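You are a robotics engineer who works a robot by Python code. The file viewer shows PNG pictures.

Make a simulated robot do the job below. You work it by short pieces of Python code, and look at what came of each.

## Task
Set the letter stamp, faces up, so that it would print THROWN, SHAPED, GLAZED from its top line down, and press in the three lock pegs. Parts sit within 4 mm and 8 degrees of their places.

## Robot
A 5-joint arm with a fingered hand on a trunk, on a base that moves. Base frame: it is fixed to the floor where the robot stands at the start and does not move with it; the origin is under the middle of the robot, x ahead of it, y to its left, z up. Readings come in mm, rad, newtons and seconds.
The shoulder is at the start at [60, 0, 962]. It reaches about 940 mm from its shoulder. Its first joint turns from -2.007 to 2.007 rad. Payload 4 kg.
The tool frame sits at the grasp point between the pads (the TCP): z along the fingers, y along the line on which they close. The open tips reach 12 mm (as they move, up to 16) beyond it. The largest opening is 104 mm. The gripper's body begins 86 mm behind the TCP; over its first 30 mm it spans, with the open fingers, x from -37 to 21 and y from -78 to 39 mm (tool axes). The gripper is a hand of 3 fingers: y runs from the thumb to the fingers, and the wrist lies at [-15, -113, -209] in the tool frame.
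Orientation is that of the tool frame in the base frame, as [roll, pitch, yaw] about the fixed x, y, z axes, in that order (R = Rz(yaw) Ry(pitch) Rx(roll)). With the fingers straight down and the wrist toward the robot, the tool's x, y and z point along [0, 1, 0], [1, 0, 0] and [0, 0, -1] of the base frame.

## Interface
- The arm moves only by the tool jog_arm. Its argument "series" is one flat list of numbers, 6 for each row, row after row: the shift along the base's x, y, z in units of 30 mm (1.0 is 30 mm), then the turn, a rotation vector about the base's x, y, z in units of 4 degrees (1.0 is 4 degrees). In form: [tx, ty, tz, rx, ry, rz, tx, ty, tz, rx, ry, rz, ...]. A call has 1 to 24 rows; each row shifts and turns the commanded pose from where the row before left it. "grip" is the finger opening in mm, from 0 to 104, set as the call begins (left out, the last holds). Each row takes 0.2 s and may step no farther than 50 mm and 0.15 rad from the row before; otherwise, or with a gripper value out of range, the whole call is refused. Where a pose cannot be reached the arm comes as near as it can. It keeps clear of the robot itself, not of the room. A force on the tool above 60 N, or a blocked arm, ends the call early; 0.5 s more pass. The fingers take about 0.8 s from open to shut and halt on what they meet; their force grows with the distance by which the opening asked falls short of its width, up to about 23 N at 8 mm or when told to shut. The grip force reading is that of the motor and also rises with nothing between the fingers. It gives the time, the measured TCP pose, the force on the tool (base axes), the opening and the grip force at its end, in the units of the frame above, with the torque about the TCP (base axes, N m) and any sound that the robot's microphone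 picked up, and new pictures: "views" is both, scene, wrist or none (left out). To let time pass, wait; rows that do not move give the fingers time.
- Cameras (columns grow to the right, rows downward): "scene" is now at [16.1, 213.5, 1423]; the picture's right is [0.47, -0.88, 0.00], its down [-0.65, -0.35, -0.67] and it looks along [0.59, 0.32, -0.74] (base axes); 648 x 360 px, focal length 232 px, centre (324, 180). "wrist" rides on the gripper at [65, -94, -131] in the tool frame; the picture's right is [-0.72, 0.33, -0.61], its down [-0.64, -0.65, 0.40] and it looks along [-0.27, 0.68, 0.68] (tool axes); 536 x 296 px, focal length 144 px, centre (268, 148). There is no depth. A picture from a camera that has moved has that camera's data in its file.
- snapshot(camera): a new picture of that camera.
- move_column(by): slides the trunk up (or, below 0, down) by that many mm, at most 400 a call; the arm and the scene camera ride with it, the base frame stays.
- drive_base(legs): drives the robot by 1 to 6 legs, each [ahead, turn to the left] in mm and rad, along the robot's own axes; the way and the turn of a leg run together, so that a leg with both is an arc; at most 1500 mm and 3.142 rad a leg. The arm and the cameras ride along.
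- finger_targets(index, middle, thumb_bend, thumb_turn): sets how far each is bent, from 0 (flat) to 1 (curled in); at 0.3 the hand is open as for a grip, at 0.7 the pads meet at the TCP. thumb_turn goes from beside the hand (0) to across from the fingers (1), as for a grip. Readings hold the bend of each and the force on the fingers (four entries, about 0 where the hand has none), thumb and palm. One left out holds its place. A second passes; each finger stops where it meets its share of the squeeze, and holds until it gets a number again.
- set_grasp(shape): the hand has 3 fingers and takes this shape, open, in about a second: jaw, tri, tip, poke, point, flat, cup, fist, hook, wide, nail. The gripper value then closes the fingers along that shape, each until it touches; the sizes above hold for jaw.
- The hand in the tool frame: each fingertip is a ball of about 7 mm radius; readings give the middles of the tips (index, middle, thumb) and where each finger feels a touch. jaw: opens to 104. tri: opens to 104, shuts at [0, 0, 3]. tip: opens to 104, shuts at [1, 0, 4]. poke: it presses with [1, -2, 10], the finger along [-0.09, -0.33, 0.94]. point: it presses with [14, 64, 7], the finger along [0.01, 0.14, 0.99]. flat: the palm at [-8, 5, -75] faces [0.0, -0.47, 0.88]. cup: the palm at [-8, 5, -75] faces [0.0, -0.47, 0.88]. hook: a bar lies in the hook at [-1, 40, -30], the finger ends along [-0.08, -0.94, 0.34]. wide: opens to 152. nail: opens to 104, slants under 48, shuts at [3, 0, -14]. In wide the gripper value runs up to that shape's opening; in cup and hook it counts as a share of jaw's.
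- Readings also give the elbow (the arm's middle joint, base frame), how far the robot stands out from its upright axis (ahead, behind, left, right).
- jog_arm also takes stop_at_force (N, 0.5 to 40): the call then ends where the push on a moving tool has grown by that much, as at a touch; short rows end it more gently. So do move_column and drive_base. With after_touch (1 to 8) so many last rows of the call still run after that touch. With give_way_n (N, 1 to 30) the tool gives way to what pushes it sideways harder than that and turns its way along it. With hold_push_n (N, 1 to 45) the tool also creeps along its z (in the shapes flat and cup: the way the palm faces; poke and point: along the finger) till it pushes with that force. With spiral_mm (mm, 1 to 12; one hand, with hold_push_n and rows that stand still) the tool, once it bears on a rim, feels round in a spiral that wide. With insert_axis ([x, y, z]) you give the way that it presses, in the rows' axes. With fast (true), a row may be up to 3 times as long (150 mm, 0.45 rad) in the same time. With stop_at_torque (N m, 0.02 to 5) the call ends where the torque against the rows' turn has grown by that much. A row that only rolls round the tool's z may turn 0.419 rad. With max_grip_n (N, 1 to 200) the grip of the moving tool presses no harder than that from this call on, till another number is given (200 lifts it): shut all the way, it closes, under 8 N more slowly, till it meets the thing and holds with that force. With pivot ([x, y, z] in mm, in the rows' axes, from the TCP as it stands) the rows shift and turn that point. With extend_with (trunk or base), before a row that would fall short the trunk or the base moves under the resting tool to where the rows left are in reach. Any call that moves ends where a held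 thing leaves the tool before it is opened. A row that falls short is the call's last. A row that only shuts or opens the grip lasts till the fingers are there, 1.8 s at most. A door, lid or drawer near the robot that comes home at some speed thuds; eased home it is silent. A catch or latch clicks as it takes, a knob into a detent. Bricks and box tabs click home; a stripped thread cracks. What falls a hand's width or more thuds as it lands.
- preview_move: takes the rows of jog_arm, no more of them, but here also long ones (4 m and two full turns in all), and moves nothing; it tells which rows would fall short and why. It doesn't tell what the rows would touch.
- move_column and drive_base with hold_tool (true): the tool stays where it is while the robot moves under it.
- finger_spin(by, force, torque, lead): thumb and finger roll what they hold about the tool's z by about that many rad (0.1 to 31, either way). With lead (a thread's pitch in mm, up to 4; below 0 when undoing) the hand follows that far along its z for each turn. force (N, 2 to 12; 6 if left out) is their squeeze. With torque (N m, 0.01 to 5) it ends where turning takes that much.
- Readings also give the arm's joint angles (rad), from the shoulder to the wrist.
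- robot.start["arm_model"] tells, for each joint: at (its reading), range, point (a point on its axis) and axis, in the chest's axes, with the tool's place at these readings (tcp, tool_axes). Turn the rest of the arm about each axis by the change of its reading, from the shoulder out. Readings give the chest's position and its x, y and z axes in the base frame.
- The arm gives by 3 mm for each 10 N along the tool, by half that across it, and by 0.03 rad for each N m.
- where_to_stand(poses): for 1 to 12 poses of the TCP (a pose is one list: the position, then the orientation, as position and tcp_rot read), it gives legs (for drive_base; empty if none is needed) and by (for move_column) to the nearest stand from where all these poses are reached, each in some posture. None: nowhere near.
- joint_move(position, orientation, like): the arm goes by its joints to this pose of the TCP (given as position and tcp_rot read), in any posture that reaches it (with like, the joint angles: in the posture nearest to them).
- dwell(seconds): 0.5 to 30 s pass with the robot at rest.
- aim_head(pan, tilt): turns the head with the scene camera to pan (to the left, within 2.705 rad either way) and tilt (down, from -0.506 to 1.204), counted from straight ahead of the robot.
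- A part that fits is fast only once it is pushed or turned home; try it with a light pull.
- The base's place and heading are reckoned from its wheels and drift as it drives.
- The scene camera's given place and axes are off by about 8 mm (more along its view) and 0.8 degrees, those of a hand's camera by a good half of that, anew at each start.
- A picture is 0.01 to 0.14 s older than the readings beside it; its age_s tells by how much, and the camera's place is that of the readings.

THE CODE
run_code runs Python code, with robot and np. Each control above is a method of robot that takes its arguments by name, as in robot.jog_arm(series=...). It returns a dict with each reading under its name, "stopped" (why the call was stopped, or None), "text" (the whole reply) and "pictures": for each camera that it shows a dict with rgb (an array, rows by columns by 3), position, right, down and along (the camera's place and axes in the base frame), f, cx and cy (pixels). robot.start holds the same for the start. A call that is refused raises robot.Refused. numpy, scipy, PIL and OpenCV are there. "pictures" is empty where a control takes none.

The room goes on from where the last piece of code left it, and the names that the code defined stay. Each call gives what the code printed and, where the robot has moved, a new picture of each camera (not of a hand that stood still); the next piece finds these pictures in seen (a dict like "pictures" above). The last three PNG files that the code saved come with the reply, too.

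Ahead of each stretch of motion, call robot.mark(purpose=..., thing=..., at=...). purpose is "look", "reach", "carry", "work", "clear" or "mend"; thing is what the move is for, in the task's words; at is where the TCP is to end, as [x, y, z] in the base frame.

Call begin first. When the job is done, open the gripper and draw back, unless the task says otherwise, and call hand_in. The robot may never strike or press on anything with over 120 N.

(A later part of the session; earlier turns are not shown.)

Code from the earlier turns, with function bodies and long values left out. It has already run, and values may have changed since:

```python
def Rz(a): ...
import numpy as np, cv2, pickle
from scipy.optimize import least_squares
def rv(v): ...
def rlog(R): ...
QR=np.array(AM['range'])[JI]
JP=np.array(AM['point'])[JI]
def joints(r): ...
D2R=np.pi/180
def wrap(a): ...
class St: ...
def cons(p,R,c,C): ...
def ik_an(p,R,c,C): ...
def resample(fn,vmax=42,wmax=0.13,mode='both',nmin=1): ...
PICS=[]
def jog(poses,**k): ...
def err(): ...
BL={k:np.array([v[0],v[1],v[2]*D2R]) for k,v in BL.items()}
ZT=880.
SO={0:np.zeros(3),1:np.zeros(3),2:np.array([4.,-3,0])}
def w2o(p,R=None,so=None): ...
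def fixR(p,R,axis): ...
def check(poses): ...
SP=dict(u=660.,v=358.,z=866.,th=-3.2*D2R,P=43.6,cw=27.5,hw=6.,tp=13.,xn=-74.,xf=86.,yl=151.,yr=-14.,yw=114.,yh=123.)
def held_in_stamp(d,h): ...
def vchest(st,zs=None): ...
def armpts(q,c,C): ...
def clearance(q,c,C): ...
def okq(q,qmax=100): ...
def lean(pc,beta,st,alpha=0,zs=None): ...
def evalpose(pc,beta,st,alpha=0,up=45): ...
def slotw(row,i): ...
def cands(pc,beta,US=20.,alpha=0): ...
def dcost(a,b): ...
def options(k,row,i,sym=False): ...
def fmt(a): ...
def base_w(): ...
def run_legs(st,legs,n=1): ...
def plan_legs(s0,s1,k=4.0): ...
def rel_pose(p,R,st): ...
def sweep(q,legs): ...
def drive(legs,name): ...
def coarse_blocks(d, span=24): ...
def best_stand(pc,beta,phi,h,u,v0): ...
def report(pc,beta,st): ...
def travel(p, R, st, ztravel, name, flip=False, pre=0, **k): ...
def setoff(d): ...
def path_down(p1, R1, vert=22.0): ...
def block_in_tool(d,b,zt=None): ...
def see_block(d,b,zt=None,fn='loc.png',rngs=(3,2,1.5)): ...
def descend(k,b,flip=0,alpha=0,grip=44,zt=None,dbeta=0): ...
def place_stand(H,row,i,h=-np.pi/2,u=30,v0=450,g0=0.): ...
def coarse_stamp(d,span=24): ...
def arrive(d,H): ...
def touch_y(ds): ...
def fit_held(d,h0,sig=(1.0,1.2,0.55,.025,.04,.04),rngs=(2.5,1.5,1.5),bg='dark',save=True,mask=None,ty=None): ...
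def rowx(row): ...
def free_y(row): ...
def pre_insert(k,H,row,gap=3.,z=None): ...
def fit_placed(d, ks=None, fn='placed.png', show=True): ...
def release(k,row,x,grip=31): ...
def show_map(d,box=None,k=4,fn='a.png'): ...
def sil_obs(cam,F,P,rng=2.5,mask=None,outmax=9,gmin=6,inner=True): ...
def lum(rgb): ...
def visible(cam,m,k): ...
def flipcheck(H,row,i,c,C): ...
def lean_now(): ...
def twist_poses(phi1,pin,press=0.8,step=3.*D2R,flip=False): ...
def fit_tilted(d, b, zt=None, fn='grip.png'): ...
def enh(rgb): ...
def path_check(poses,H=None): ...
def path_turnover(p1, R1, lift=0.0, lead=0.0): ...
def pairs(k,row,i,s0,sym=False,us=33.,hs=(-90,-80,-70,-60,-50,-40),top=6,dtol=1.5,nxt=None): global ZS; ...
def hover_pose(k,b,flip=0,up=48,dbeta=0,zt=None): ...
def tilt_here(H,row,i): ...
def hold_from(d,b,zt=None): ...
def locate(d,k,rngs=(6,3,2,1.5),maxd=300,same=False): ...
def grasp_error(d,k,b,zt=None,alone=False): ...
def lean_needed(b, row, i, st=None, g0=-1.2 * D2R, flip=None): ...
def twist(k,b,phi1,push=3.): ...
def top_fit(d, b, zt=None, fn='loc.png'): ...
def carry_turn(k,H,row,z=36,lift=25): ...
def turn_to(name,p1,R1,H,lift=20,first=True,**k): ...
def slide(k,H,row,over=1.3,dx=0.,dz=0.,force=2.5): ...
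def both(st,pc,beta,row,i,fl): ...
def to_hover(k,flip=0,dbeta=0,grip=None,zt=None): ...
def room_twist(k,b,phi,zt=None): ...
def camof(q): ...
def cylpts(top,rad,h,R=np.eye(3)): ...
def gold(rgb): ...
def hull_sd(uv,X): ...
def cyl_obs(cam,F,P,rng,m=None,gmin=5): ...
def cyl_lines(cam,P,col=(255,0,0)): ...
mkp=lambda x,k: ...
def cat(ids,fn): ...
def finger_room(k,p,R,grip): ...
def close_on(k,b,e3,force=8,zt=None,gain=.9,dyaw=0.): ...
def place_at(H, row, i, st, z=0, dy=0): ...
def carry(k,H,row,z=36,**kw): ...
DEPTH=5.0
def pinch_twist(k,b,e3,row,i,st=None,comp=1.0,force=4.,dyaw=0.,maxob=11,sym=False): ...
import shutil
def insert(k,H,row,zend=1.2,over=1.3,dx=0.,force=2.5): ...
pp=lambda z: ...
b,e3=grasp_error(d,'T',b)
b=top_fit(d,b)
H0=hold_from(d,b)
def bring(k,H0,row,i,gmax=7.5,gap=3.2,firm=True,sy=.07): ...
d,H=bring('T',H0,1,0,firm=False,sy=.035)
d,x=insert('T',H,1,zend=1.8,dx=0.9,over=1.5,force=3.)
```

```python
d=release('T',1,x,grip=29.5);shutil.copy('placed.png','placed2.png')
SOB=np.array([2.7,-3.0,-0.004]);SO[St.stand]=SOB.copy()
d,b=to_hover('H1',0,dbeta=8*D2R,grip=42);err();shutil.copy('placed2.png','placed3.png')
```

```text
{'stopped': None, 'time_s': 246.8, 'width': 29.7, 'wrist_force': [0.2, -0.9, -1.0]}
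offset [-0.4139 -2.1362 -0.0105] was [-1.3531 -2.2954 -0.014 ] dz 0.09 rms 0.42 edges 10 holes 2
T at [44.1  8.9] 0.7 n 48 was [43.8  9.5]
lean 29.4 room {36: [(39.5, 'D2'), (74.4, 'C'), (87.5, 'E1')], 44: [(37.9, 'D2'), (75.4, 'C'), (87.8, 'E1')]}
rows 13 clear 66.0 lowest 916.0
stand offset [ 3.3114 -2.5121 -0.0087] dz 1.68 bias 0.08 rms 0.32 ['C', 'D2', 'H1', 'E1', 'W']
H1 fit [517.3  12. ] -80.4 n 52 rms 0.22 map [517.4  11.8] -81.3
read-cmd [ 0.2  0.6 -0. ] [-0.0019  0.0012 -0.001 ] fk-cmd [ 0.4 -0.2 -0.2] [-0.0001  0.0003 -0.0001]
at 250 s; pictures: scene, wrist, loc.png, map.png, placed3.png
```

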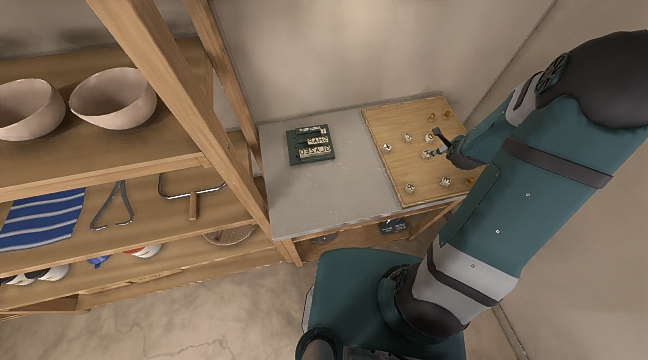

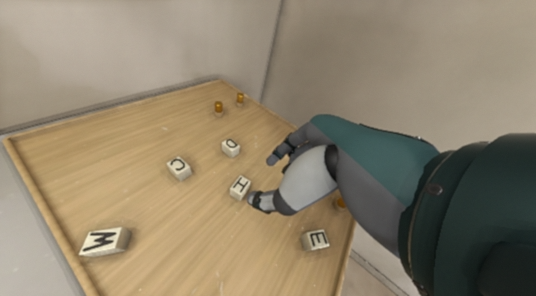

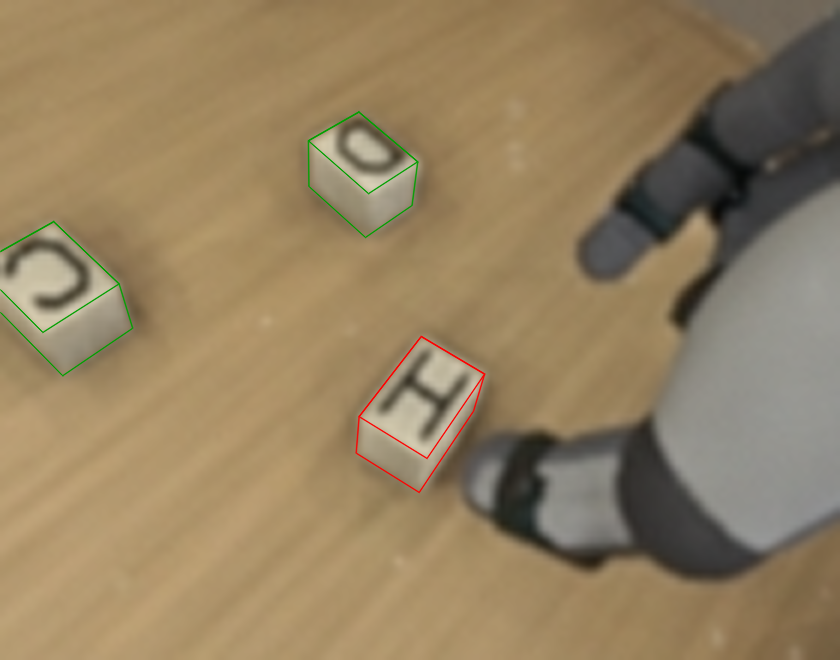

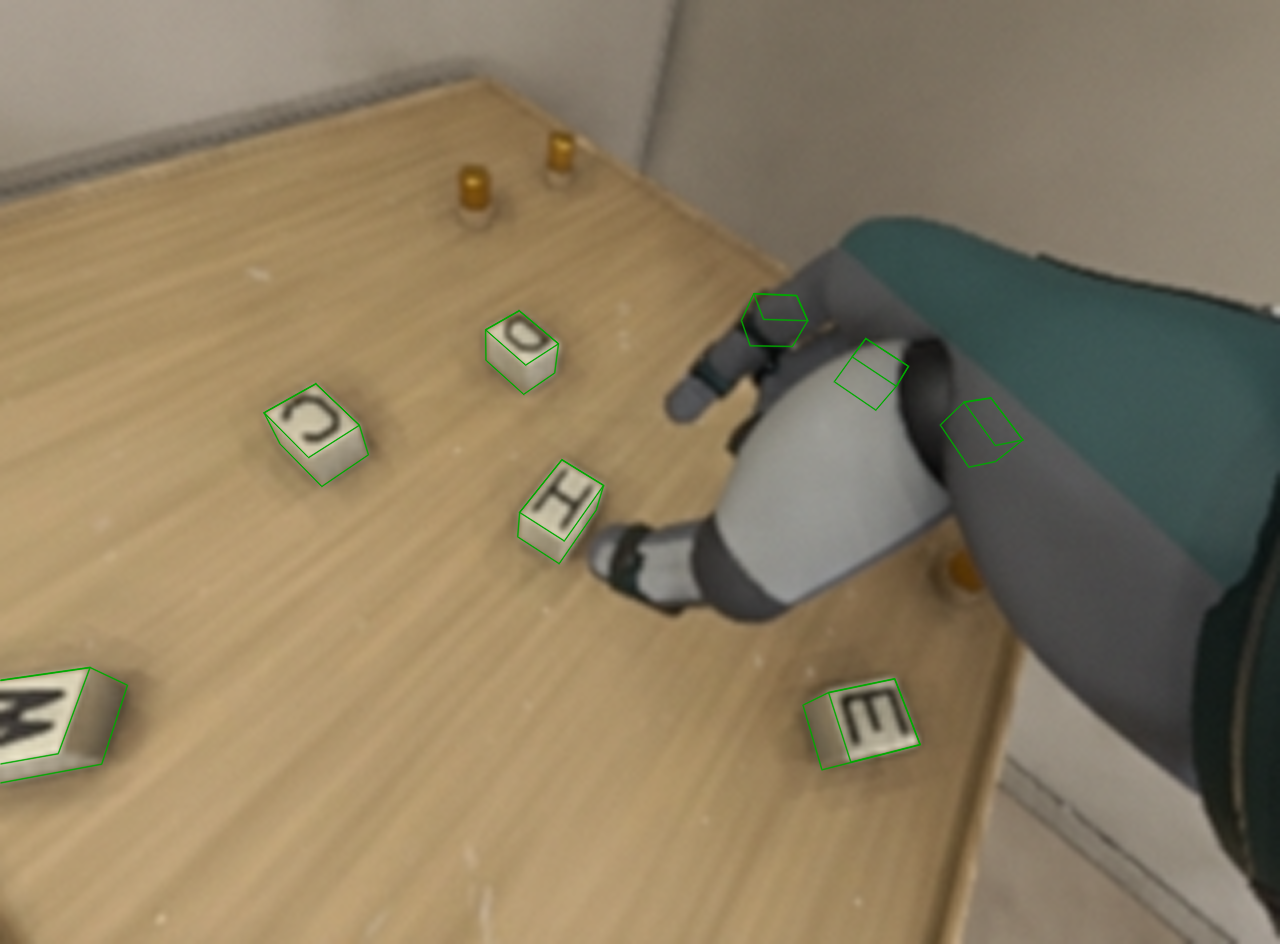

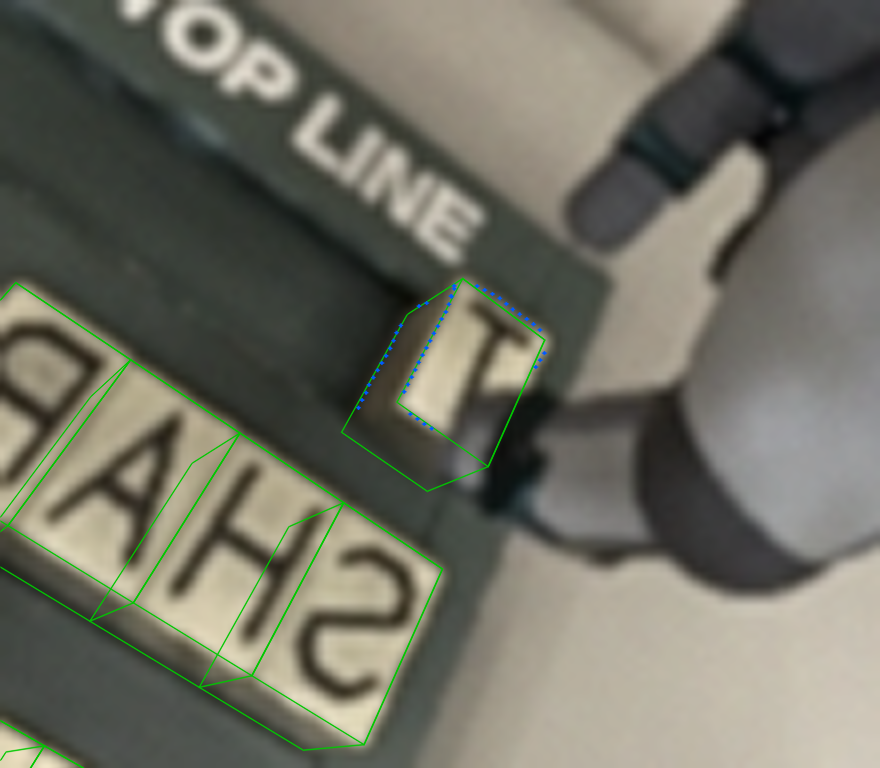

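```python
BL['H1']=b.copy()
d=descend('H1',b,grip=42,dbeta=7*D2R,zt=ZT+.8)
b,e3=grasp_error(d,'H1',b);shutil.copy('loc.png','loc0.png')
assert np.linalg.norm(e3)<4
d,b3,H0=pinch_twist('H1',b,e3,1,1,comp=3.,force=3.8);tilt_here(H0,1,1)
```

```text
read-cmd [1.8 0.1 1.9] [-0.0017  0.0013 -0.0006] fk-cmd [ 0.9 -1.1  0.2] [-0.0006 -0.0002 -0.0008]
stand offset [ 3.4006 -2.6386 -0.0104] dz 1.07 bias 0.02 rms 0.3 ['C', 'D2', 'H1', 'E1', 'W']
H1 fit [517.   12.1] -80.5 n 46 rms 0.27 map [517.3  12. ] -80.4
pinch error (along, across, up) [-1.05 -0.8  -1.49] yaw -7.0 n 46 rms 0.27
t 252.7 width 19.0 forces [4.4, 0.0, 0.0, 0.1, 4.3, 0.0] touch [[0.9, 12.4, 4.7], None, [0.0, -14.4, 3.0]] F [0.6, -0.3, 0.9]
block [517.3  11.6] -79.0 expected [517.   12.1] -80.5 n 25 rms 0.2
need 2.2 oblique 5.5
room at lean 2 [(31.4, 'D2'), (64.4, 'C'), (83.6, 'E1')]
lean 29.2 -> -0.8 turn 36.4 rows 12
['time_s: 255.5', 'position: [476.0, 201.6, 876.8]', 'wrist_force: [-0.5, -0.4, 2.9]', 'moment: [0.02, 0.03, 0.01]', 'width: 21.0', 'finger_force: 3.6', 'finger forces: [4.5, 0.0, 0.0, 0.1, 4.5, 0.1]', 'fingertips: [[-0.3, 17.2, 4.2], [-7.6, -3.0, -54.9], [0.4, -19.5, 2.5]]', 'touch: [[0.4, 12.2, 3.2], -, [-1.1, -14.3, 3.0]]'] sank 1.7
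block [517.4  11.2] -43.6 expected [517.3  11.6] -42.6 n 33 rms 0.35
top in tool [-0.04 -1.05 -4.05] y before grip -1.3 axis [-0.11   0.994  0.008]
tilt at place 1.2 q (array([-0.46,  0.77,  1.75, -0.04,  0.01]), 62)
at 255 s; pictures: scene, wrist, loc0.png, loc.png, grip.png
```

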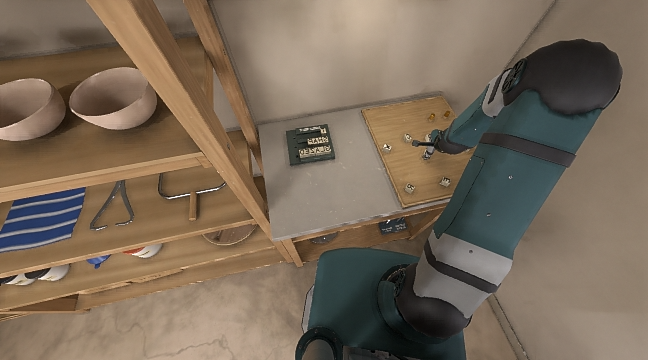

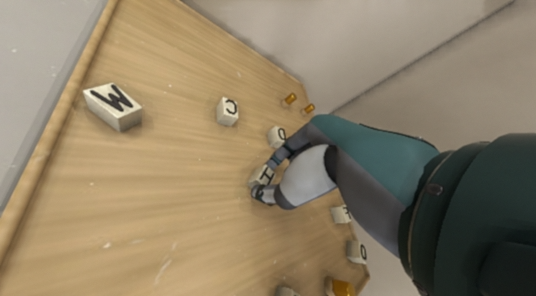

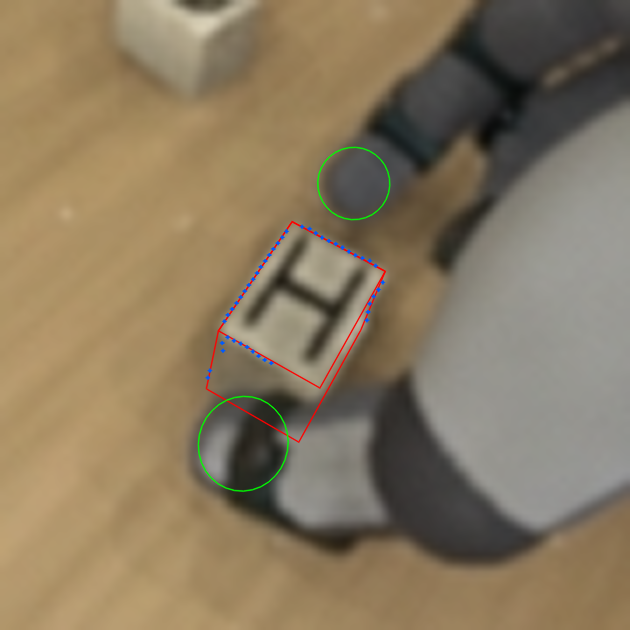

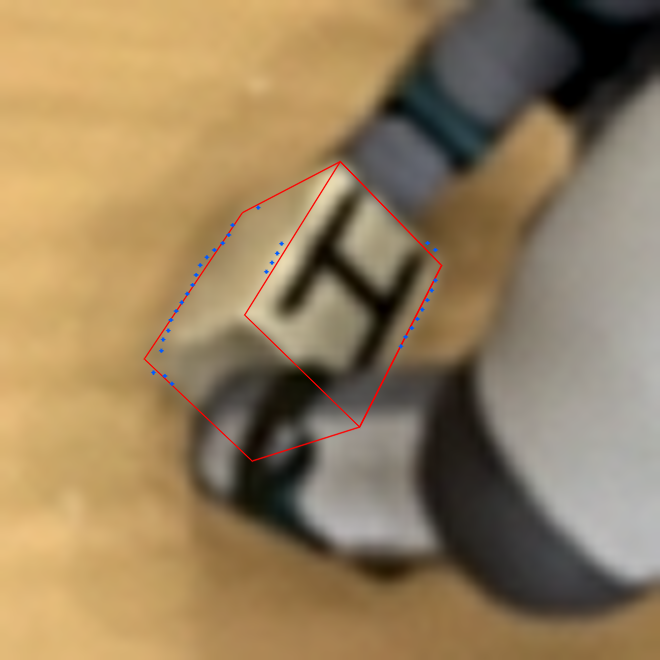

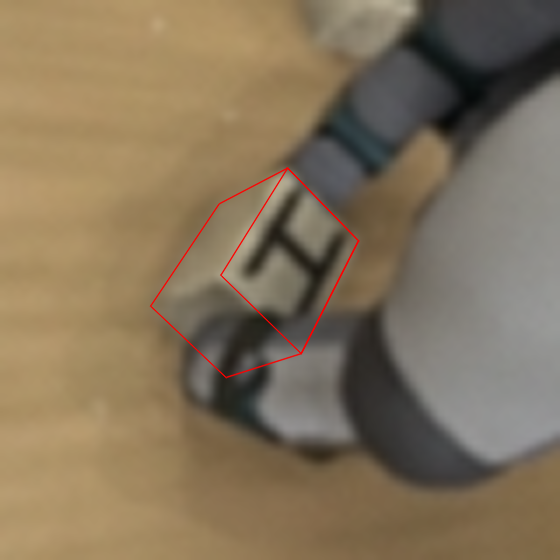

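```python
SO[St.stand]=np.array([0.,-2.4,-0.01])
d,H=bring('H1',H0,1,1)
```

```text
coarse [9.3 0.  0. ]
offset [-0.7053 -2.74   -0.0117] was [ 0.   -2.4  -0.01] dz -0.01 rms 0.44 edges 10 holes 2
touch [[1.1, 11.9, 3.5], None, [-0.3, -13.9, 2.9]] width 19.1
held at [42.6 34.1 34.1] [ 1.4  0.3 -0. ]
held shift [ 0.56 -0.07  0.31] turn deg [ 0.5 -4.1 -1.4] bias 0.25 n 22 rms 0.19 bottom [-0.39 -1.42 17.46] touch y [-1.03  0.38]
tilt at place -2.0 q (array([-0.46,  0.78,  1.74, -0.04,  0.04]), 62)
read-cmd [ 0.4 -2.5  1. ] [-0.0021 -0.0014 -0.    ] fk-cmd [-0.4 -1.8 -0.5] [-0.001  -0.0027  0.0004]
offset [-0.8146 -2.1687 -0.0135] was [-0.7053 -2.74   -0.0117] dz -0.16 rms 0.44 edges 10 holes 2
held at [43.3 31.1 11.7] [-2.  -0.2 -0.1] aim 43.8 31.7 F [ 0.28 -0.1   0.  ] [[0.7, 12.1, 4.3], None, [0.5, -13.6, 3.7]]
held shift [-0.14  0.21  0.08] turn deg [ 0.5  1.  -0. ] bias 0.27 n 31 rms 0.23 bottom [-0.23 -1.36 17.55] touch y [-0.88  0.38]
held at [43.4 31.3 11.7] [-1.   0.4 -0.1]
at 260 s; pictures: scene, wrist, stamp.png, held.png
```

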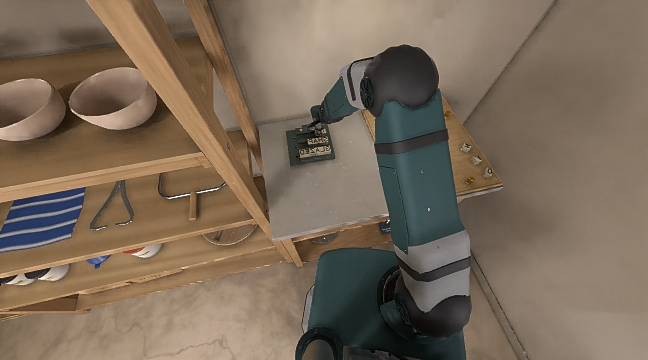

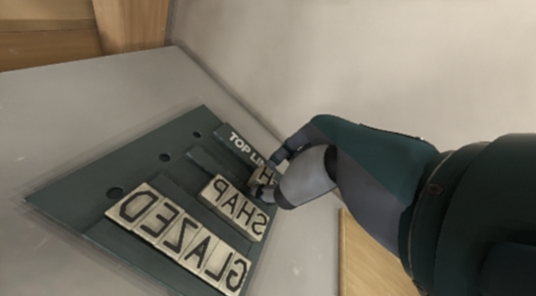

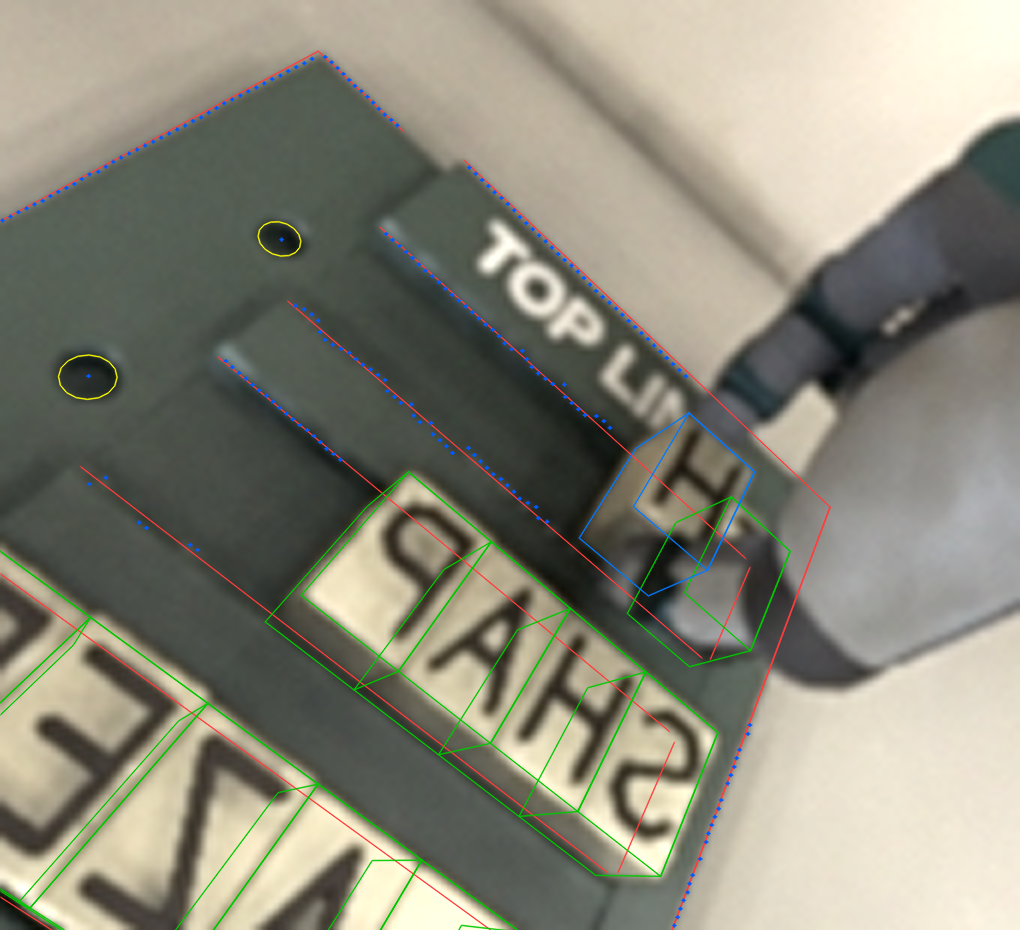

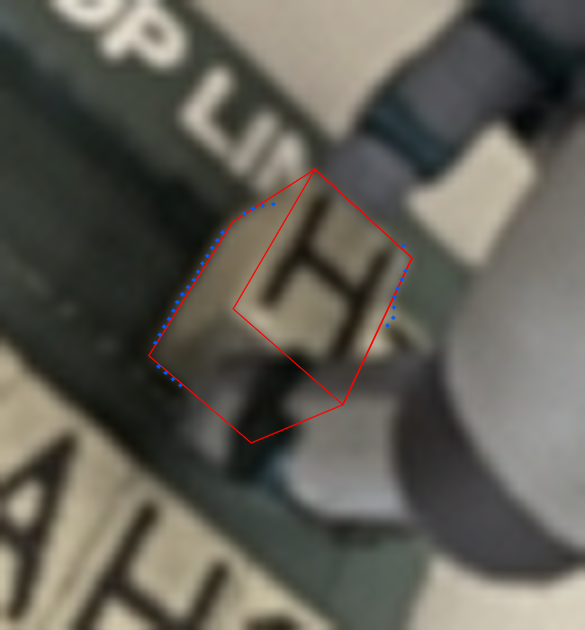

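```python
d,x=insert('H1',H,1,zend=2.2,dx=0.4,over=1.8,force=3.)
```

```text
offset [-0.1366 -2.1769 -0.0125] was [-0.8146 -2.1687 -0.0135] dz 0.59 rms 0.43 edges 10 holes 2
rows 7 held at [45.1 27.   2.5] [-1.1 -0.  -0.1] aim 44.2 28.5 F [-1.51  0.84  0.4 ] [7.0, 0.1, 0.1, 0.1, 9.3, 0.1] [[0.0, 11.4, 4.6], None, [-0.6, -13.8, 2.5]]
at 262 s; pictures: scene, wrist, stamp.png
```

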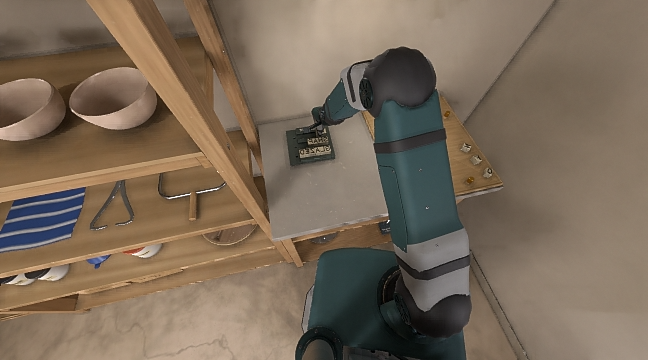

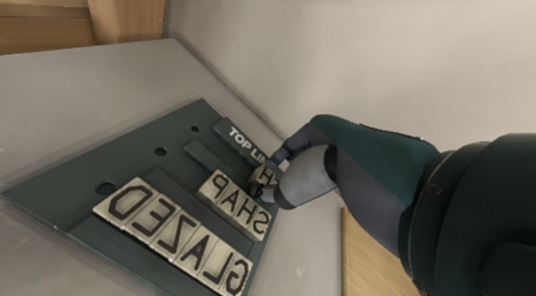

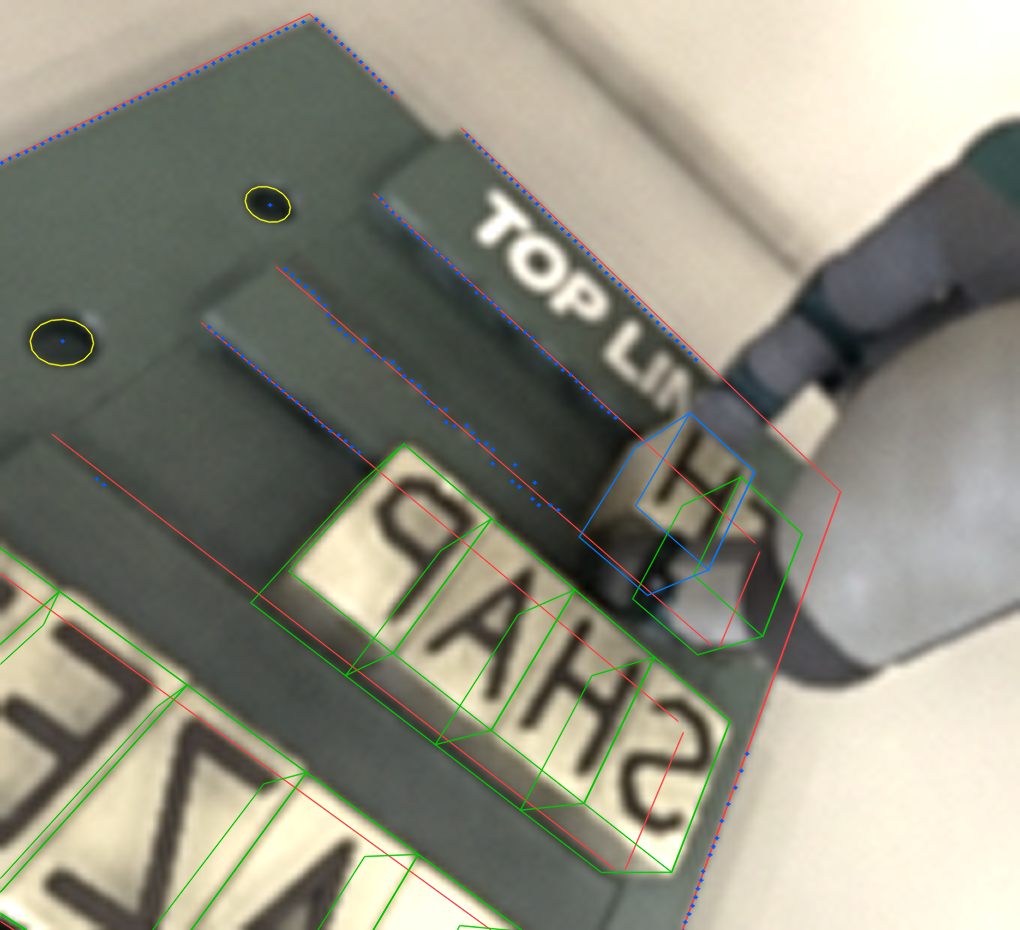

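```python
d=release('H1',1,x,grip=29.5)
SO[St.stand]=np.array([1.5,-2.8,-0.006])
ZS=St.c[2];print(QR.round(2),ZS)
TGT={'R':(1,2),'O':(1,3),'W':(1,4),'N':(1,5),'E1':(2,4),'D2':(2,5)}
def ev(pc,beta,st):
    e=evalpose(pc,beta,st);return e
def best_single(k,st):
    b=BL[k];best=None
    for ob in(-8,-4,0,4,8):
        a=ev(np.r_[b[:2],ZT-5],b[2]+ob*D2R,st);c_=ev(slotw(*TGT[k]),SP['th']+ob*D2R,st)
        if a is None or c_ is None or min(a[2],c_[2])<15: continue
        m=max(abs(a[0]),abs(c_[0]))/D2R+.15*abs(ob)
        if best is None or m<best[0]: best=(m,ob,a[0]/D2R,c_[0]/D2R,c_[1][2])
    return best
for h in(-75,-60,-45,-30):
    for v in(-120,-60,0,40,80,120,180,260):
        st=(33,v,h*D2R);s=''
        for k in TGT:
            o=best_single(k,st)
            if o: s+=' %s(ob%d %.0f>%.0f q%.2f)'%(k,*o[1:])
        print(h,v,s)
```

```text
{'stopped': None, 'time_s': 263.8, 'width': 26.7, 'wrist_force': [-0.9, -0.3, 1.1]}
offset [-0.7078 -2.2189 -0.0116] was [-0.1366 -2.1769 -0.0125] dz 0.63 rms 0.45 edges 10 holes 2
H1 at [44.2 27.5] -0.1 n 33 was [43.8 28.5]
[[-1.95  1.95]
 [-0.31  2.71]
 [ 0.03  2.57]
 [-2.01  2.01]
 [-3.    3.  ]] 1144.4
-75 -120 
-75 -60 
-75 0 
-75 40 
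-75 80 
-75 120 
-75 180  O(ob8 -10>14 q1.30) W(ob-8 -33>30 q1.42)
-75 260  O(ob4 -12>12 q1.44) W(ob-8 -46>24 q1.51) D2(ob0 -16>19 q1.61)
-60 -120 
-60 -60  R(ob8 -10>27 q0.77) W(ob4 -21>35 q0.64)
-60 0  W(ob4 -26>30 q0.93) D2(ob8 -3>29 q1.06)
-60 40  W(ob4 -30>28 q1.07) D2(ob8 -6>27 q1.19)
-60 80  W(ob0 -30>29 q1.23) D2(ob8 -9>24 q1.30)
-60 120  O(ob8 -7>17 q1.28) W(ob-4 -31>31 q1.36) D2(ob8 -13>21 q1.39)
-60 180  O(ob8 -11>14 q1.39) W(ob-8 -34>30 q1.50) D2(ob8 -17>17 q1.51)
-60 260  O(ob4 -13>12 q1.52) W(ob-8 -48>24 q1.58) D2(ob0 -17>19 q1.68)
-45 -120  R(ob8 -6>31 q0.57) W(ob0 -13>47 q0.58) D2(ob8 5>38 q0.58)
-45 -60  R(ob8 -10>27 q0.91) W(ob8 -25>30 q0.71) D2(ob8 1>33 q0.94)
-45 0  W(ob4 -26>30 q1.05) D2(ob8 -4>29 q1.17)
-45 40  W(ob4 -31>27 q1.17) D2(ob8 -7>26 q1.28)
-45 80  W(ob0 -31>29 q1.31) D2(ob8 -10>24 q1.38)
-45 120  O(ob8 -8>17 q1.36) W(ob-4 -32>31 q1.44) D2(ob8 -14>21 q1.47)
-45 180  O(ob8 -12>13 q1.46) W(ob-8 -35>30 q1.57) D2(ob8 -19>17 q1.58)
-45 260  O(ob0 -12>15 q1.60) W(ob-8 -50>23 q1.64) D2(ob0 -18>18 q1.74)
-30 -120  R(ob8 -6>31 q0.76) W(ob4 -17>39 q0.62) D2(ob8 5>38 q0.77)
-30 -60  W(ob8 -25>29 q0.86) D2(ob8 -0>33 q1.05)
-30 0  W(ob4 -27>30 q1.14) D2(ob8 -5>29 q1.25)
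-30 40  W(ob0 -28>32 q1.30) D2(ob8 -8>26 q1.36)
-30 80  W(ob0 -33>29 q1.39) D2(ob8 -11>23 q1.45)
-30 120  O(ob8 -10>17 q1.43) W(ob-4 -33>30 q1.50) D2(ob8 -15>21 q1.54)
-30 180  O(ob8 -14>13 q1.52) W(ob-8 -37>29 q1.62) D2(ob4 -17>20 q1.67)
-30 260  O(ob0 -13>14 q1.66) D2(ob0 -20>18 q1.79)
at 264 s; pictures: scene, wrist, placed.png
```

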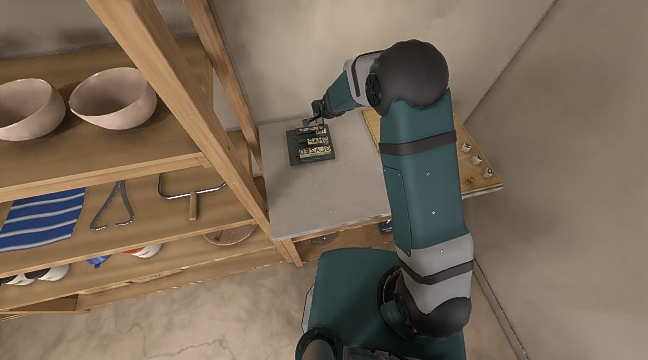

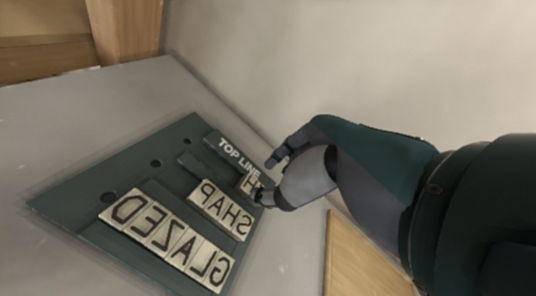

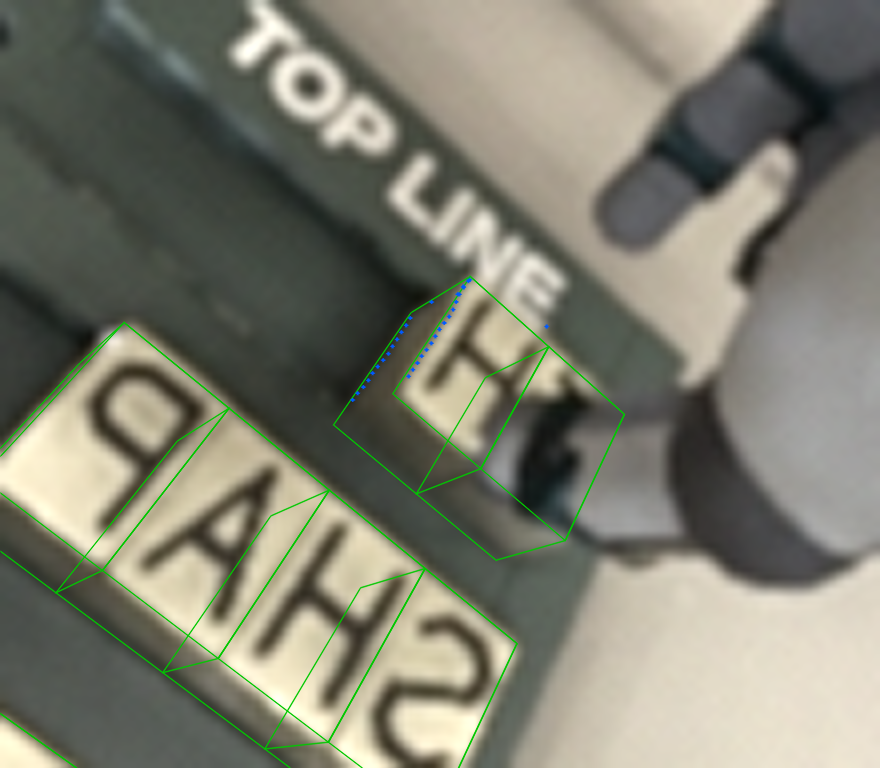

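```python
def det(pc,beta,st,zs):
    o=lean(pc,beta,st,zs=zs)
    if o is None: return 'none'
    c,C=vchest(st,zs);q=ik_an(o[0],o[1],c,C)
    return 'lean %.0f '%(o[2]/D2R)+('far' if q is None else str(q.round(2))+' c%.0f'%clearance(q,c,C))
print(JP.round(1),np.linalg.norm(JP[2]-JP[1]),np.linalg.norm(JP[3]-JP[2]))
for st in[(33,-120,-45*D2R),(33,-120,-60*D2R),(33,-70,-50*D2R),(-10,-120,-30*D2R)]:
    print('stand',np.round(np.array(st)/[1,1,D2R]))
    for k in TGT:
        for ob in(0,):
            print('  ',k,ob,'|',det(np.r_[BL[k][:2],ZT-5],BL[k][2]+ob*D2R,st,1144),'|',det(np.r_[BL[k][:2],ZT-5],BL[k][2]+ob*D2R,st,1230),'|| place',det(slotw(*TGT[k]),SP['th']+ob*D2R,st,1144))
```

```text
[[ 60.   -0.1 -99.9]
 [ 60.   -0.1   0.1]
 [101.6  -0.9 338.9]
 [450.8  -7.6 266.9]
 [492.9  -8.4 211. ]] 341.3453383305534 356.6083706252561
stand [  33. -120.  -45.]
   R 0 | lean -0 [-1.49  0.5   2.38 -0.39 -0.01] c253 | lean -0 [-1.49  0.79  2.3  -0.59 -0.01] c253 || place lean 43 [-1.47  1.32  0.83  0.04  1.  ] c63
   O 0 | lean 25 [-0.66  0.53  2.83 -0.97  0.65] c228 | lean 25 [-0.66  0.96  2.67 -1.25  0.65] c216 || place lean 45 [-1.48  1.38  0.72  0.06  1.03] c62
   W 0 | lean -13 [-1.34  0.73  1.86 -0.14 -0.37] c207 | lean -13 [-1.34  0.94  1.79 -0.28 -0.37] c207 || place lean 47 [-1.5   1.46  0.58  0.11  1.06] c61
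   N 0 | lean -42 [-0.87  0.61  2.53 -0.94 -0.99] c253 | lean -42 [-0.87  0.94  2.4  -1.14 -0.99] c253 || place lean 49 [-1.51  1.61  0.29  0.22  1.09] c60
   E1 0 | lean -16 [-1.27  0.43  2.65 -0.63 -0.45] c253 | lean -16 [-1.27  0.8   2.54 -0.89 -0.45] c253 || place none
   D2 0 | lean 11 [-0.98  0.63  2.12 -0.28  0.32] c182 | lean 11 [-0.98  0.87  2.04 -0.44  0.32] c182 || place none
stand [  33. -120.  -60.]
   R 0 | lean -0 [-1.75  0.52  2.33 -0.36 -0.01] c243 | lean -0 [-1.75  0.8   2.25 -0.55 -0.01] c243 || place lean 43 [-1.73  1.4   0.67  0.12  1.  ] c63
   O 0 | lean 27 [-0.96  0.54  2.8  -0.98  0.7 ] c224 | lean 27 [-0.96  0.96  2.65 -1.25  0.7 ] c216 || place lean 45 [-1.74  1.49  0.5   0.18  1.03] c62
   W 0 | lean -13 [-1.6   0.76  1.8  -0.1  -0.37] c207 | lean -13 [-1.6   0.97  1.73 -0.24 -0.37] c207 || place lean 47 far
   N 0 | lean -41 [-1.15  0.61  2.49 -0.87 -0.96] c243 | lean -41 [-1.15  0.92  2.36 -1.06 -0.96] c243 || place lean 49 far
   E1 0 | lean -16 [-1.54  0.44  2.6  -0.59 -0.44] c243 | lean -16 [-1.54  0.79  2.5  -0.85 -0.44] c243 || place lean 52 [-1.8   1.37  0.81 -0.09  1.12] c104
   D2 0 | lean 12 [-1.26  0.65  2.07 -0.25  0.33] c182 | lean 12 [-1.26  0.89  1.99 -0.41  0.33] c182 || place none
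stand [ 33. -70. -50.]
   R 0 | lean -4 [-1.49  0.47  2.46 -0.44 -0.11] c299 | lean -4 [-1.49  0.78  2.38 -0.66 -0.11] c299 || place lean 39 [-1.51  1.22  0.99  0.03  0.93] c62
   O 0 | lean 17 [-0.62  0.46  2.78 -0.8   0.48] c254 | lean 17 [-0.62  0.88  2.65 -1.09  0.48] c229 || place lean 40 [-1.53  1.27  0.92  0.04  0.95] c61
   W 0 | lean -17 [-1.36  0.7   1.95 -0.21 -0.46] c209 | lean -17 [-1.36  0.92  1.88 -0.36 -0.46] c209 || place lean 42 [-1.54  1.32  0.82  0.06  0.98] c60
   N 0 | none | none || place lean 44 [-1.56  1.38  0.72  0.09  1.01] c59
   E1 0 | lean -22 [-1.25  0.44  2.71 -0.75 -0.59] c299 | lean -22 [-1.25  0.83  2.6  -1.03 -0.59] c299 || place lean 46 [-1.58  1.2   1.11 -0.15  1.04] c104
   D2 0 | lean 7 [-0.99  0.62  2.12 -0.26  0.21] c181 | lean 7 [-0.99  0.86  2.04 -0.42  0.21] c181 || place lean 48 [-1.59  1.25  1.03 -0.14  1.07] c103
stand [ -10. -120.  -30.]
   R 0 | lean -3 [-1.16  0.53  2.32 -0.35 -0.09] c265 | lean -3 [-1.16  0.8   2.24 -0.55 -0.09] c265 || place lean 40 [-1.17  1.44  0.56  0.23  0.94] c62
   O 0 | lean 23 [-0.38  0.51  2.73 -0.84  0.62] c237 | lean 23 [-0.38  0.9   2.6  -1.1   0.62] c224 || place lean 41 [-1.19  1.61  0.23  0.37  0.97] c61
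   W 0 | lean -15 [-1.03  0.77  1.78 -0.11 -0.43] c208 | lean -15 [-1.03  0.98  1.71 -0.24 -0.43] c208 || place lean 43 far
   N 0 | lean -46 [-0.58  0.66  2.44 -0.94 -1.04] c265 | lean -46 [-0.58  0.96  2.32 -1.11 -1.04] c265 || place lean 45 far
   E1 0 | lean -19 [-0.94  0.46  2.59 -0.62 -0.53] c265 | lean -19 [-0.94  0.8   2.48 -0.86 -0.53] c265 || place lean 47 [-1.24  1.37  0.76  0.02  1.06] c104
   D2 0 | lean 10 [-0.69  0.68  2.   -0.2   0.28] c181 | lean 10 [-0.69  0.9   1.93 -0.36  0.28] c181 || place lean 49 [-1.25  1.45  0.62  0.05  1.09] c103
at 264 s; pictures: none, as the robot has not moved
```

```python
for u,h in[(-15,-90),(-25,-90),(-15,-80)]:
    print('lane',u,h)
    for k in('E1','R','W','N'):
        for ob in(0,-5):
            best=None
            for v in np.arange(-130,300,5.):
                o=lean(np.r_[BL[k][:2],ZT-5],BL[k][2]+ob*D2R,(u,v,h*D2R),zs=1144)
                if o is None: continue
                q=ik_an(o[0],o[1],*vchest((u,v,h*D2R),1144))
                if q is not None and q[0]>-100*D2R: best=v;break
            if best is not None: print('  ',k,ob,'v',best,det(np.r_[BL[k][:2],ZT-5],BL[k][2]+ob*D2R,(u,best,h*D2R),1144))
for v in(380,420,460):
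    st=(-15,v,-np.pi/2);print('place',v)
    for k in TGT: print('  ',k,det(slotw(*TGT[k]),SP['th']-(5*D2R if k in('E1','R','W','N') else 0),st,1144),'| pick',det(np.r_[BL[k][:2],ZT-5],BL[k][2],st,1144) if k in('O','D2') else '')
```

```text
lane -15 -90
   E1 0 v 10.0 lean -36 [-1.74  0.56  2.58 -0.86 -0.88] c365
   E1 -5 v 5.0 lean -29 [-1.74  0.52  2.54 -0.72 -0.75] c360
   R 0 v 135.0 lean -27 [-1.74  0.51  2.51 -0.66 -0.71] c388
   R -5 v 130.0 lean -22 [-1.74  0.5   2.48 -0.57 -0.59] c383
   W 0 v 125.0 lean -37 [-1.74  0.75  1.98 -0.47 -0.9 ] c221
   W -5 v 120.0 lean -30 [-1.74  0.75  1.93 -0.34 -0.77] c215
   N 0 v -130.0 lean -39 [-1.69  0.67  2.23 -0.66 -0.93] c225
   N -5 v -130.0 lean -32 [-1.68  0.65  2.19 -0.53 -0.81] c225
lane -25 -90
   E1 0 v 10.0 lean -37 [-1.74  0.56  2.55 -0.84 -0.89] c365
   E1 -5 v 5.0 lean -30 [-1.74  0.53  2.51 -0.7  -0.76] c360
   R 0 v 130.0 lean -27 [-1.74  0.52  2.48 -0.63 -0.7 ] c388
   R -5 v 125.0 lean -21 [-1.74  0.51  2.45 -0.55 -0.58] c382
   W 0 v 125.0 lean -38 [-1.74  0.77  1.94 -0.45 -0.91] c221
   W -5 v 120.0 lean -30 [-1.74  0.76  1.89 -0.32 -0.77] c215
   N 0 v -130.0 lean -39 [-1.69  0.68  2.2  -0.64 -0.93] c225
   N -5 v -130.0 lean -32 [-1.68  0.66  2.16 -0.51 -0.81] c225
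lane -15 -80
   E1 0 v -70.0 lean -24 [-1.74  0.5   2.5  -0.61 -0.64] c286
   E1 -5 v -75.0 lean -19 [-1.74  0.49  2.47 -0.53 -0.52] c281
   R 0 v 50.0 lean -17 [-1.74  0.5   2.44 -0.49 -0.47] c383
   R -5 v 45.0 lean -13 [-1.74  0.5   2.42 -0.45 -0.35] c378
   W 0 v 5.0 lean -24 [-1.75  0.77  1.82 -0.21 -0.64] c214
   W -5 v 0.0 lean -19 [-1.75  0.78  1.78 -0.14 -0.52] c208
   N 0 v -130.0 lean -39 [-1.52  0.66  2.26 -0.68 -0.93] c226
   N -5 v -130.0 lean -32 [-1.51  0.63  2.22 -0.55 -0.81] c226
place 380
   R lean 10 [-1.65  1.01  1.26  0.2   0.28] c62 | pick 
   O lean 7 [-1.68  1.03  1.22  0.24  0.2 ] c60 | pick lean -11 [-0.69  0.82  1.68 -0.02 -0.32] c283
   W lean 12 [-1.7   1.03  1.23  0.2   0.34] c60 | pick 
   N lean 13 [-1.72  1.04  1.22  0.2   0.37] c59 | pick 
   E1 lean 13 [-1.71  0.92  1.46  0.08  0.35] c99 | pick 
   D2 lean 10 [-1.74  0.93  1.42  0.12  0.28] c81 | pick lean -22 [-1.05  0.94  1.45  0.01 -0.6 ] c180
place 420
   R lean 7 [-1.6   1.01  1.26  0.21  0.21] c62 | pick 
   O lean 5 [-1.63  1.02  1.23  0.24  0.14] c60 | pick lean -13 [-0.66  0.88  1.55  0.04 -0.36] c284
   W lean 10 [-1.64  1.02  1.25  0.21  0.27] c60 | pick 
   N lean 11 [-1.67  1.03  1.24  0.21  0.3 ] c59 | pick 
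   E1 lean 10 [-1.65  0.91  1.48  0.09  0.28] c93 | pick 
   D2 lean 7 [-1.68  0.92  1.44  0.12  0.21] c75 | pick lean -25 [-1.01  0.99  1.37  0.02 -0.66] c180
place 460
   R lean 5 [-1.54  1.01  1.25  0.23  0.14] c61 | pick 
   O lean 3 [-1.57  1.02  1.24  0.24  0.07] c60 | pick lean -14 [-0.62  0.95  1.4   0.1  -0.4 ] c285
   W lean 7 [-1.59  1.02  1.25  0.22  0.21] c60 | pick 
   N lean 8 [-1.62  1.02  1.24  0.22  0.24] c59 | pick 
   E1 lean 7 [-1.6   0.9   1.48  0.1   0.21] c87 | pick 
   D2 lean 5 [-1.63  0.91  1.45  0.12  0.14] c69 | pick lean -28 [-0.96  1.04  1.27  0.04 -0.72] c180
at 264 s; pictures: none, as the robot has not moved
```

```python
LANE=-18.
def hover_w(k,st,dbeta=0,up=48):
    b=BL[k];p,R,ph=lean(np.r_[b[:2],ZT-DEPTH],b[2]+dbeta,st,zs=St.c[2]);print('lean',round(ph/D2R,1),'room',finger_room(k,p,R,44))
    p=p+[0,0,up];c,C=vchest(st,St.c[2]);o=least_squares(lambda x:[cons(p,rv(R[:,1]*x[0])@R,c,C)],[0.]);R=rv(R[:,1]*o.x[0])@R
    q=ik_an(p,R,c,C);print('q',q.round(2));return p,R,q
stE=np.array([LANE-4,7,-np.pi/2]);pE,RE,qE=hover_w('E1',stE,-5*D2R)
s0=base_w();q0=joints(St.r);print(s0/[1,1,D2R],q0)
for h in(-55,-62,-70,-78):
    s1=np.r_[s0[:2],h*D2R];c,C=vchest(s1,St.c[2]);legs=plan_legs(s1,stE);P=run_legs(s1,legs,10)
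    print(h,'clear',round(min(clearance(q0+(qE-q0)*t,c,C) for t in np.linspace(0,1,12))),round(min(clearance(qE,*vchest(s_,St.c[2])) for s_ in P)),np.round(legs,2).tolist(),P[:,0].max().round(),'turn sweep',np.round(sweep(q0,[[0,s1[2]-s0[2]]]))[0])
print(path_check([(St.p,St.R)])[0,:2])
```

```text
lean -29.9 room [(50.0, 'p3'), (76.4, 'R'), (123.1, 'O')]
q [-1.74  0.34  2.55 -0.56 -0.76]
[ 33.6882792  347.76773268 -22.32765066] [-0.45   0.709  1.754  0.009  0.033]
-55 clear -6 23 [[138.12, -0.99], [161.99, 0.0], [60.0, 0.38]] 59.0 turn sweep 60.0
-62 clear 22 50 [[112.0, -0.8], [181.96, 0.0], [60.0, 0.31]] 50.0 turn sweep 60.0
-70 clear 62 92 [[80.0, -0.6], [209.26, 0.0], [60.0, 0.25]] 42.0 turn sweep 60.0
-78 clear 116 139 [[60.0, -0.43], [227.04, 0.0], [60.0, 0.22]] 37.0 turn sweep 61.0
[ 59.87153455 907.64565872]
at 264 s; pictures: none, as the robot has not moved
```

```python
LANE=-27.;stE=np.array([LANE,5,-np.pi/2]);pE,RE,qE=hover_w('E1',stE,-5*D2R)
robot.mark(purpose='reach',thing='letter E',at=w2o(np.r_[BL['E1'][:2],ZT-1]).round().tolist())
d=drive([[0.,float(-70*D2R-base_w()[2])]],'turn_lane')
d=travel(pE,RE,stE,pE[2]+2,'E1_hover',grip=42)
coarse_blocks(d);b=locate(d,'E1');show_map(d,fn='map.png');print(base_w()/[1,1,D2R])
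```

```text
lean -29.7 room [(49.9, 'p3'), (76.5, 'R'), (123.1, 'O')]
q [-1.74  0.35  2.53 -0.54 -0.76]
base [ 33.9 347.9 -71.3] t 266.5
legs [[74.869, -0.586], [217.071, 0.0], [60.0, 0.259]] sweep [ 97. -27.  41.   5.]
would fall short: row 12, 13, 14, 15, 16, 17, 18, 19, 20 (row 12: joint 3 at its end (1 is at the shoulder); short by 12.0 mm and 0.035 rad; another posture of the arm reaches the last pose; with extend_with the robot looks for a place from which the rows are in reach)
fingertips at the last pose, as now bent (base frame): [[226.0, 627.0, 925.0], [205.0, 603.0, 974.0], [220.0, 582.0, 926.0]]
Traceback (most recent call last):
  File "code146", line 4, in <module>
    d=travel(pE,RE,stE,pE[2]+2,'E1_hover',grip=42)
AssertionError
at 266 s; pictures: scene, wrist
```

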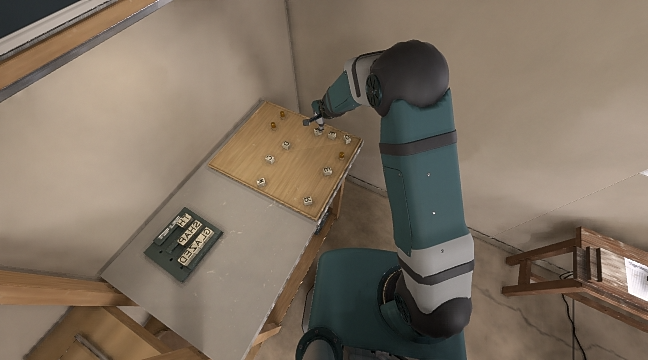

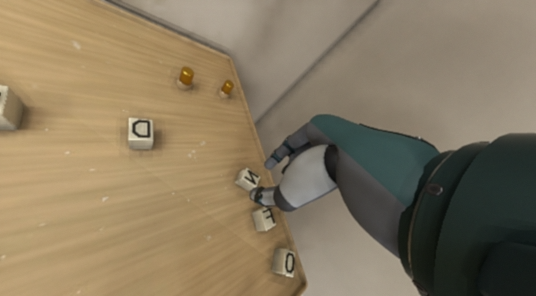

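```python
def path_arc(p1,R1,lift=0.):
    # swing round the shoulder: bearing, radius, height and lean change evenly
    sh=St.c+St.C@JP[0];p0=St.p.copy();R0_=St.R.copy()
    a0,a1=[np.arctan2(*(p-sh)[[1,0]]) for p in(p0,p1)];da=wrap(a1-a0);r0,r1=[np.hypot(*(p-sh)[:2]) for p in(p0,p1)]
    w=rlog(Rz(-da)@R1@R0_.T)
    def fn(t):
        a=a0+da*t;r_=r0+(r1-r0)*t;p=np.r_[sh[:2]+r_*np.array([np.cos(a),np.sin(a)]),p0[2]+(p1[2]-p0[2])*min(1,2*t)+lift*np.sin(np.pi*t)]
        return p,fixR(p,Rz(da*t)@rv(w*t)@R0_,np.array([0,0,1.]))
    return fn
def go_stand(p,R,st,name,path,legs=None,H=None,pre=0,**k):
    pr,Rr=rel_pose(p,R,st);q=ik_an(pr,Rr,St.c,St.C);legs=plan_legs(base_w(),st) if legs is None else legs;sw=sweep(q,legs)
    poses=[(St.p.copy(),St.R.copy())]*pre+resample(path(pr,Rr),vmax=44,wmax=.135);A=path_check(poses,H)
    print('legs',np.round(legs,3).tolist(),'sweep',np.round(sw,0),'rows',len(poses),'clear',A[:,0].min().round(),'lowest',A[:,1].min().round(),A[-1,1].round())
    assert sw[0]>15 and sw[2]<45 and sw[3]>-142 and A[:,0].min()>15 and A[-1,1]>902 and check(poses)
    r=jog(poses,**k);assert r['stopped'] is None
    if H is not None: assert r['touch'][0] and r['touch'][2]
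    return drive(legs,name)
d=go_stand(pE,RE,stE,'E1_hover',lambda p,R:path_arc(p,R,6),grip=42)
coarse_blocks(d);b=locate(d,'E1');show_map(d,fn='map.png');print(base_w()/[1,1,D2R])
```

```text
legs [[74.869, -0.586], [217.071, 0.0], [60.0, 0.259]] sweep [ 97. -27.  41.   5.] rows 19 clear 67.0 lowest 908.0 919.0
base [-32.   11.  -90.5] t 275.0
coarse [19. -4.  8.]
stand offset [  6.4926 -11.4913  -0.022 ] dz -0.87 bias -0.19 rms 0.56 ['E1', 'R']
E1 fit [392.5  -0.6] 46.0 n 48 rms 0.29 map [391.7   0. ] 47.9
[-29.91168768  12.47168232 -91.46377581]
at 275 s; pictures: scene, wrist, loc.png, map.png
```

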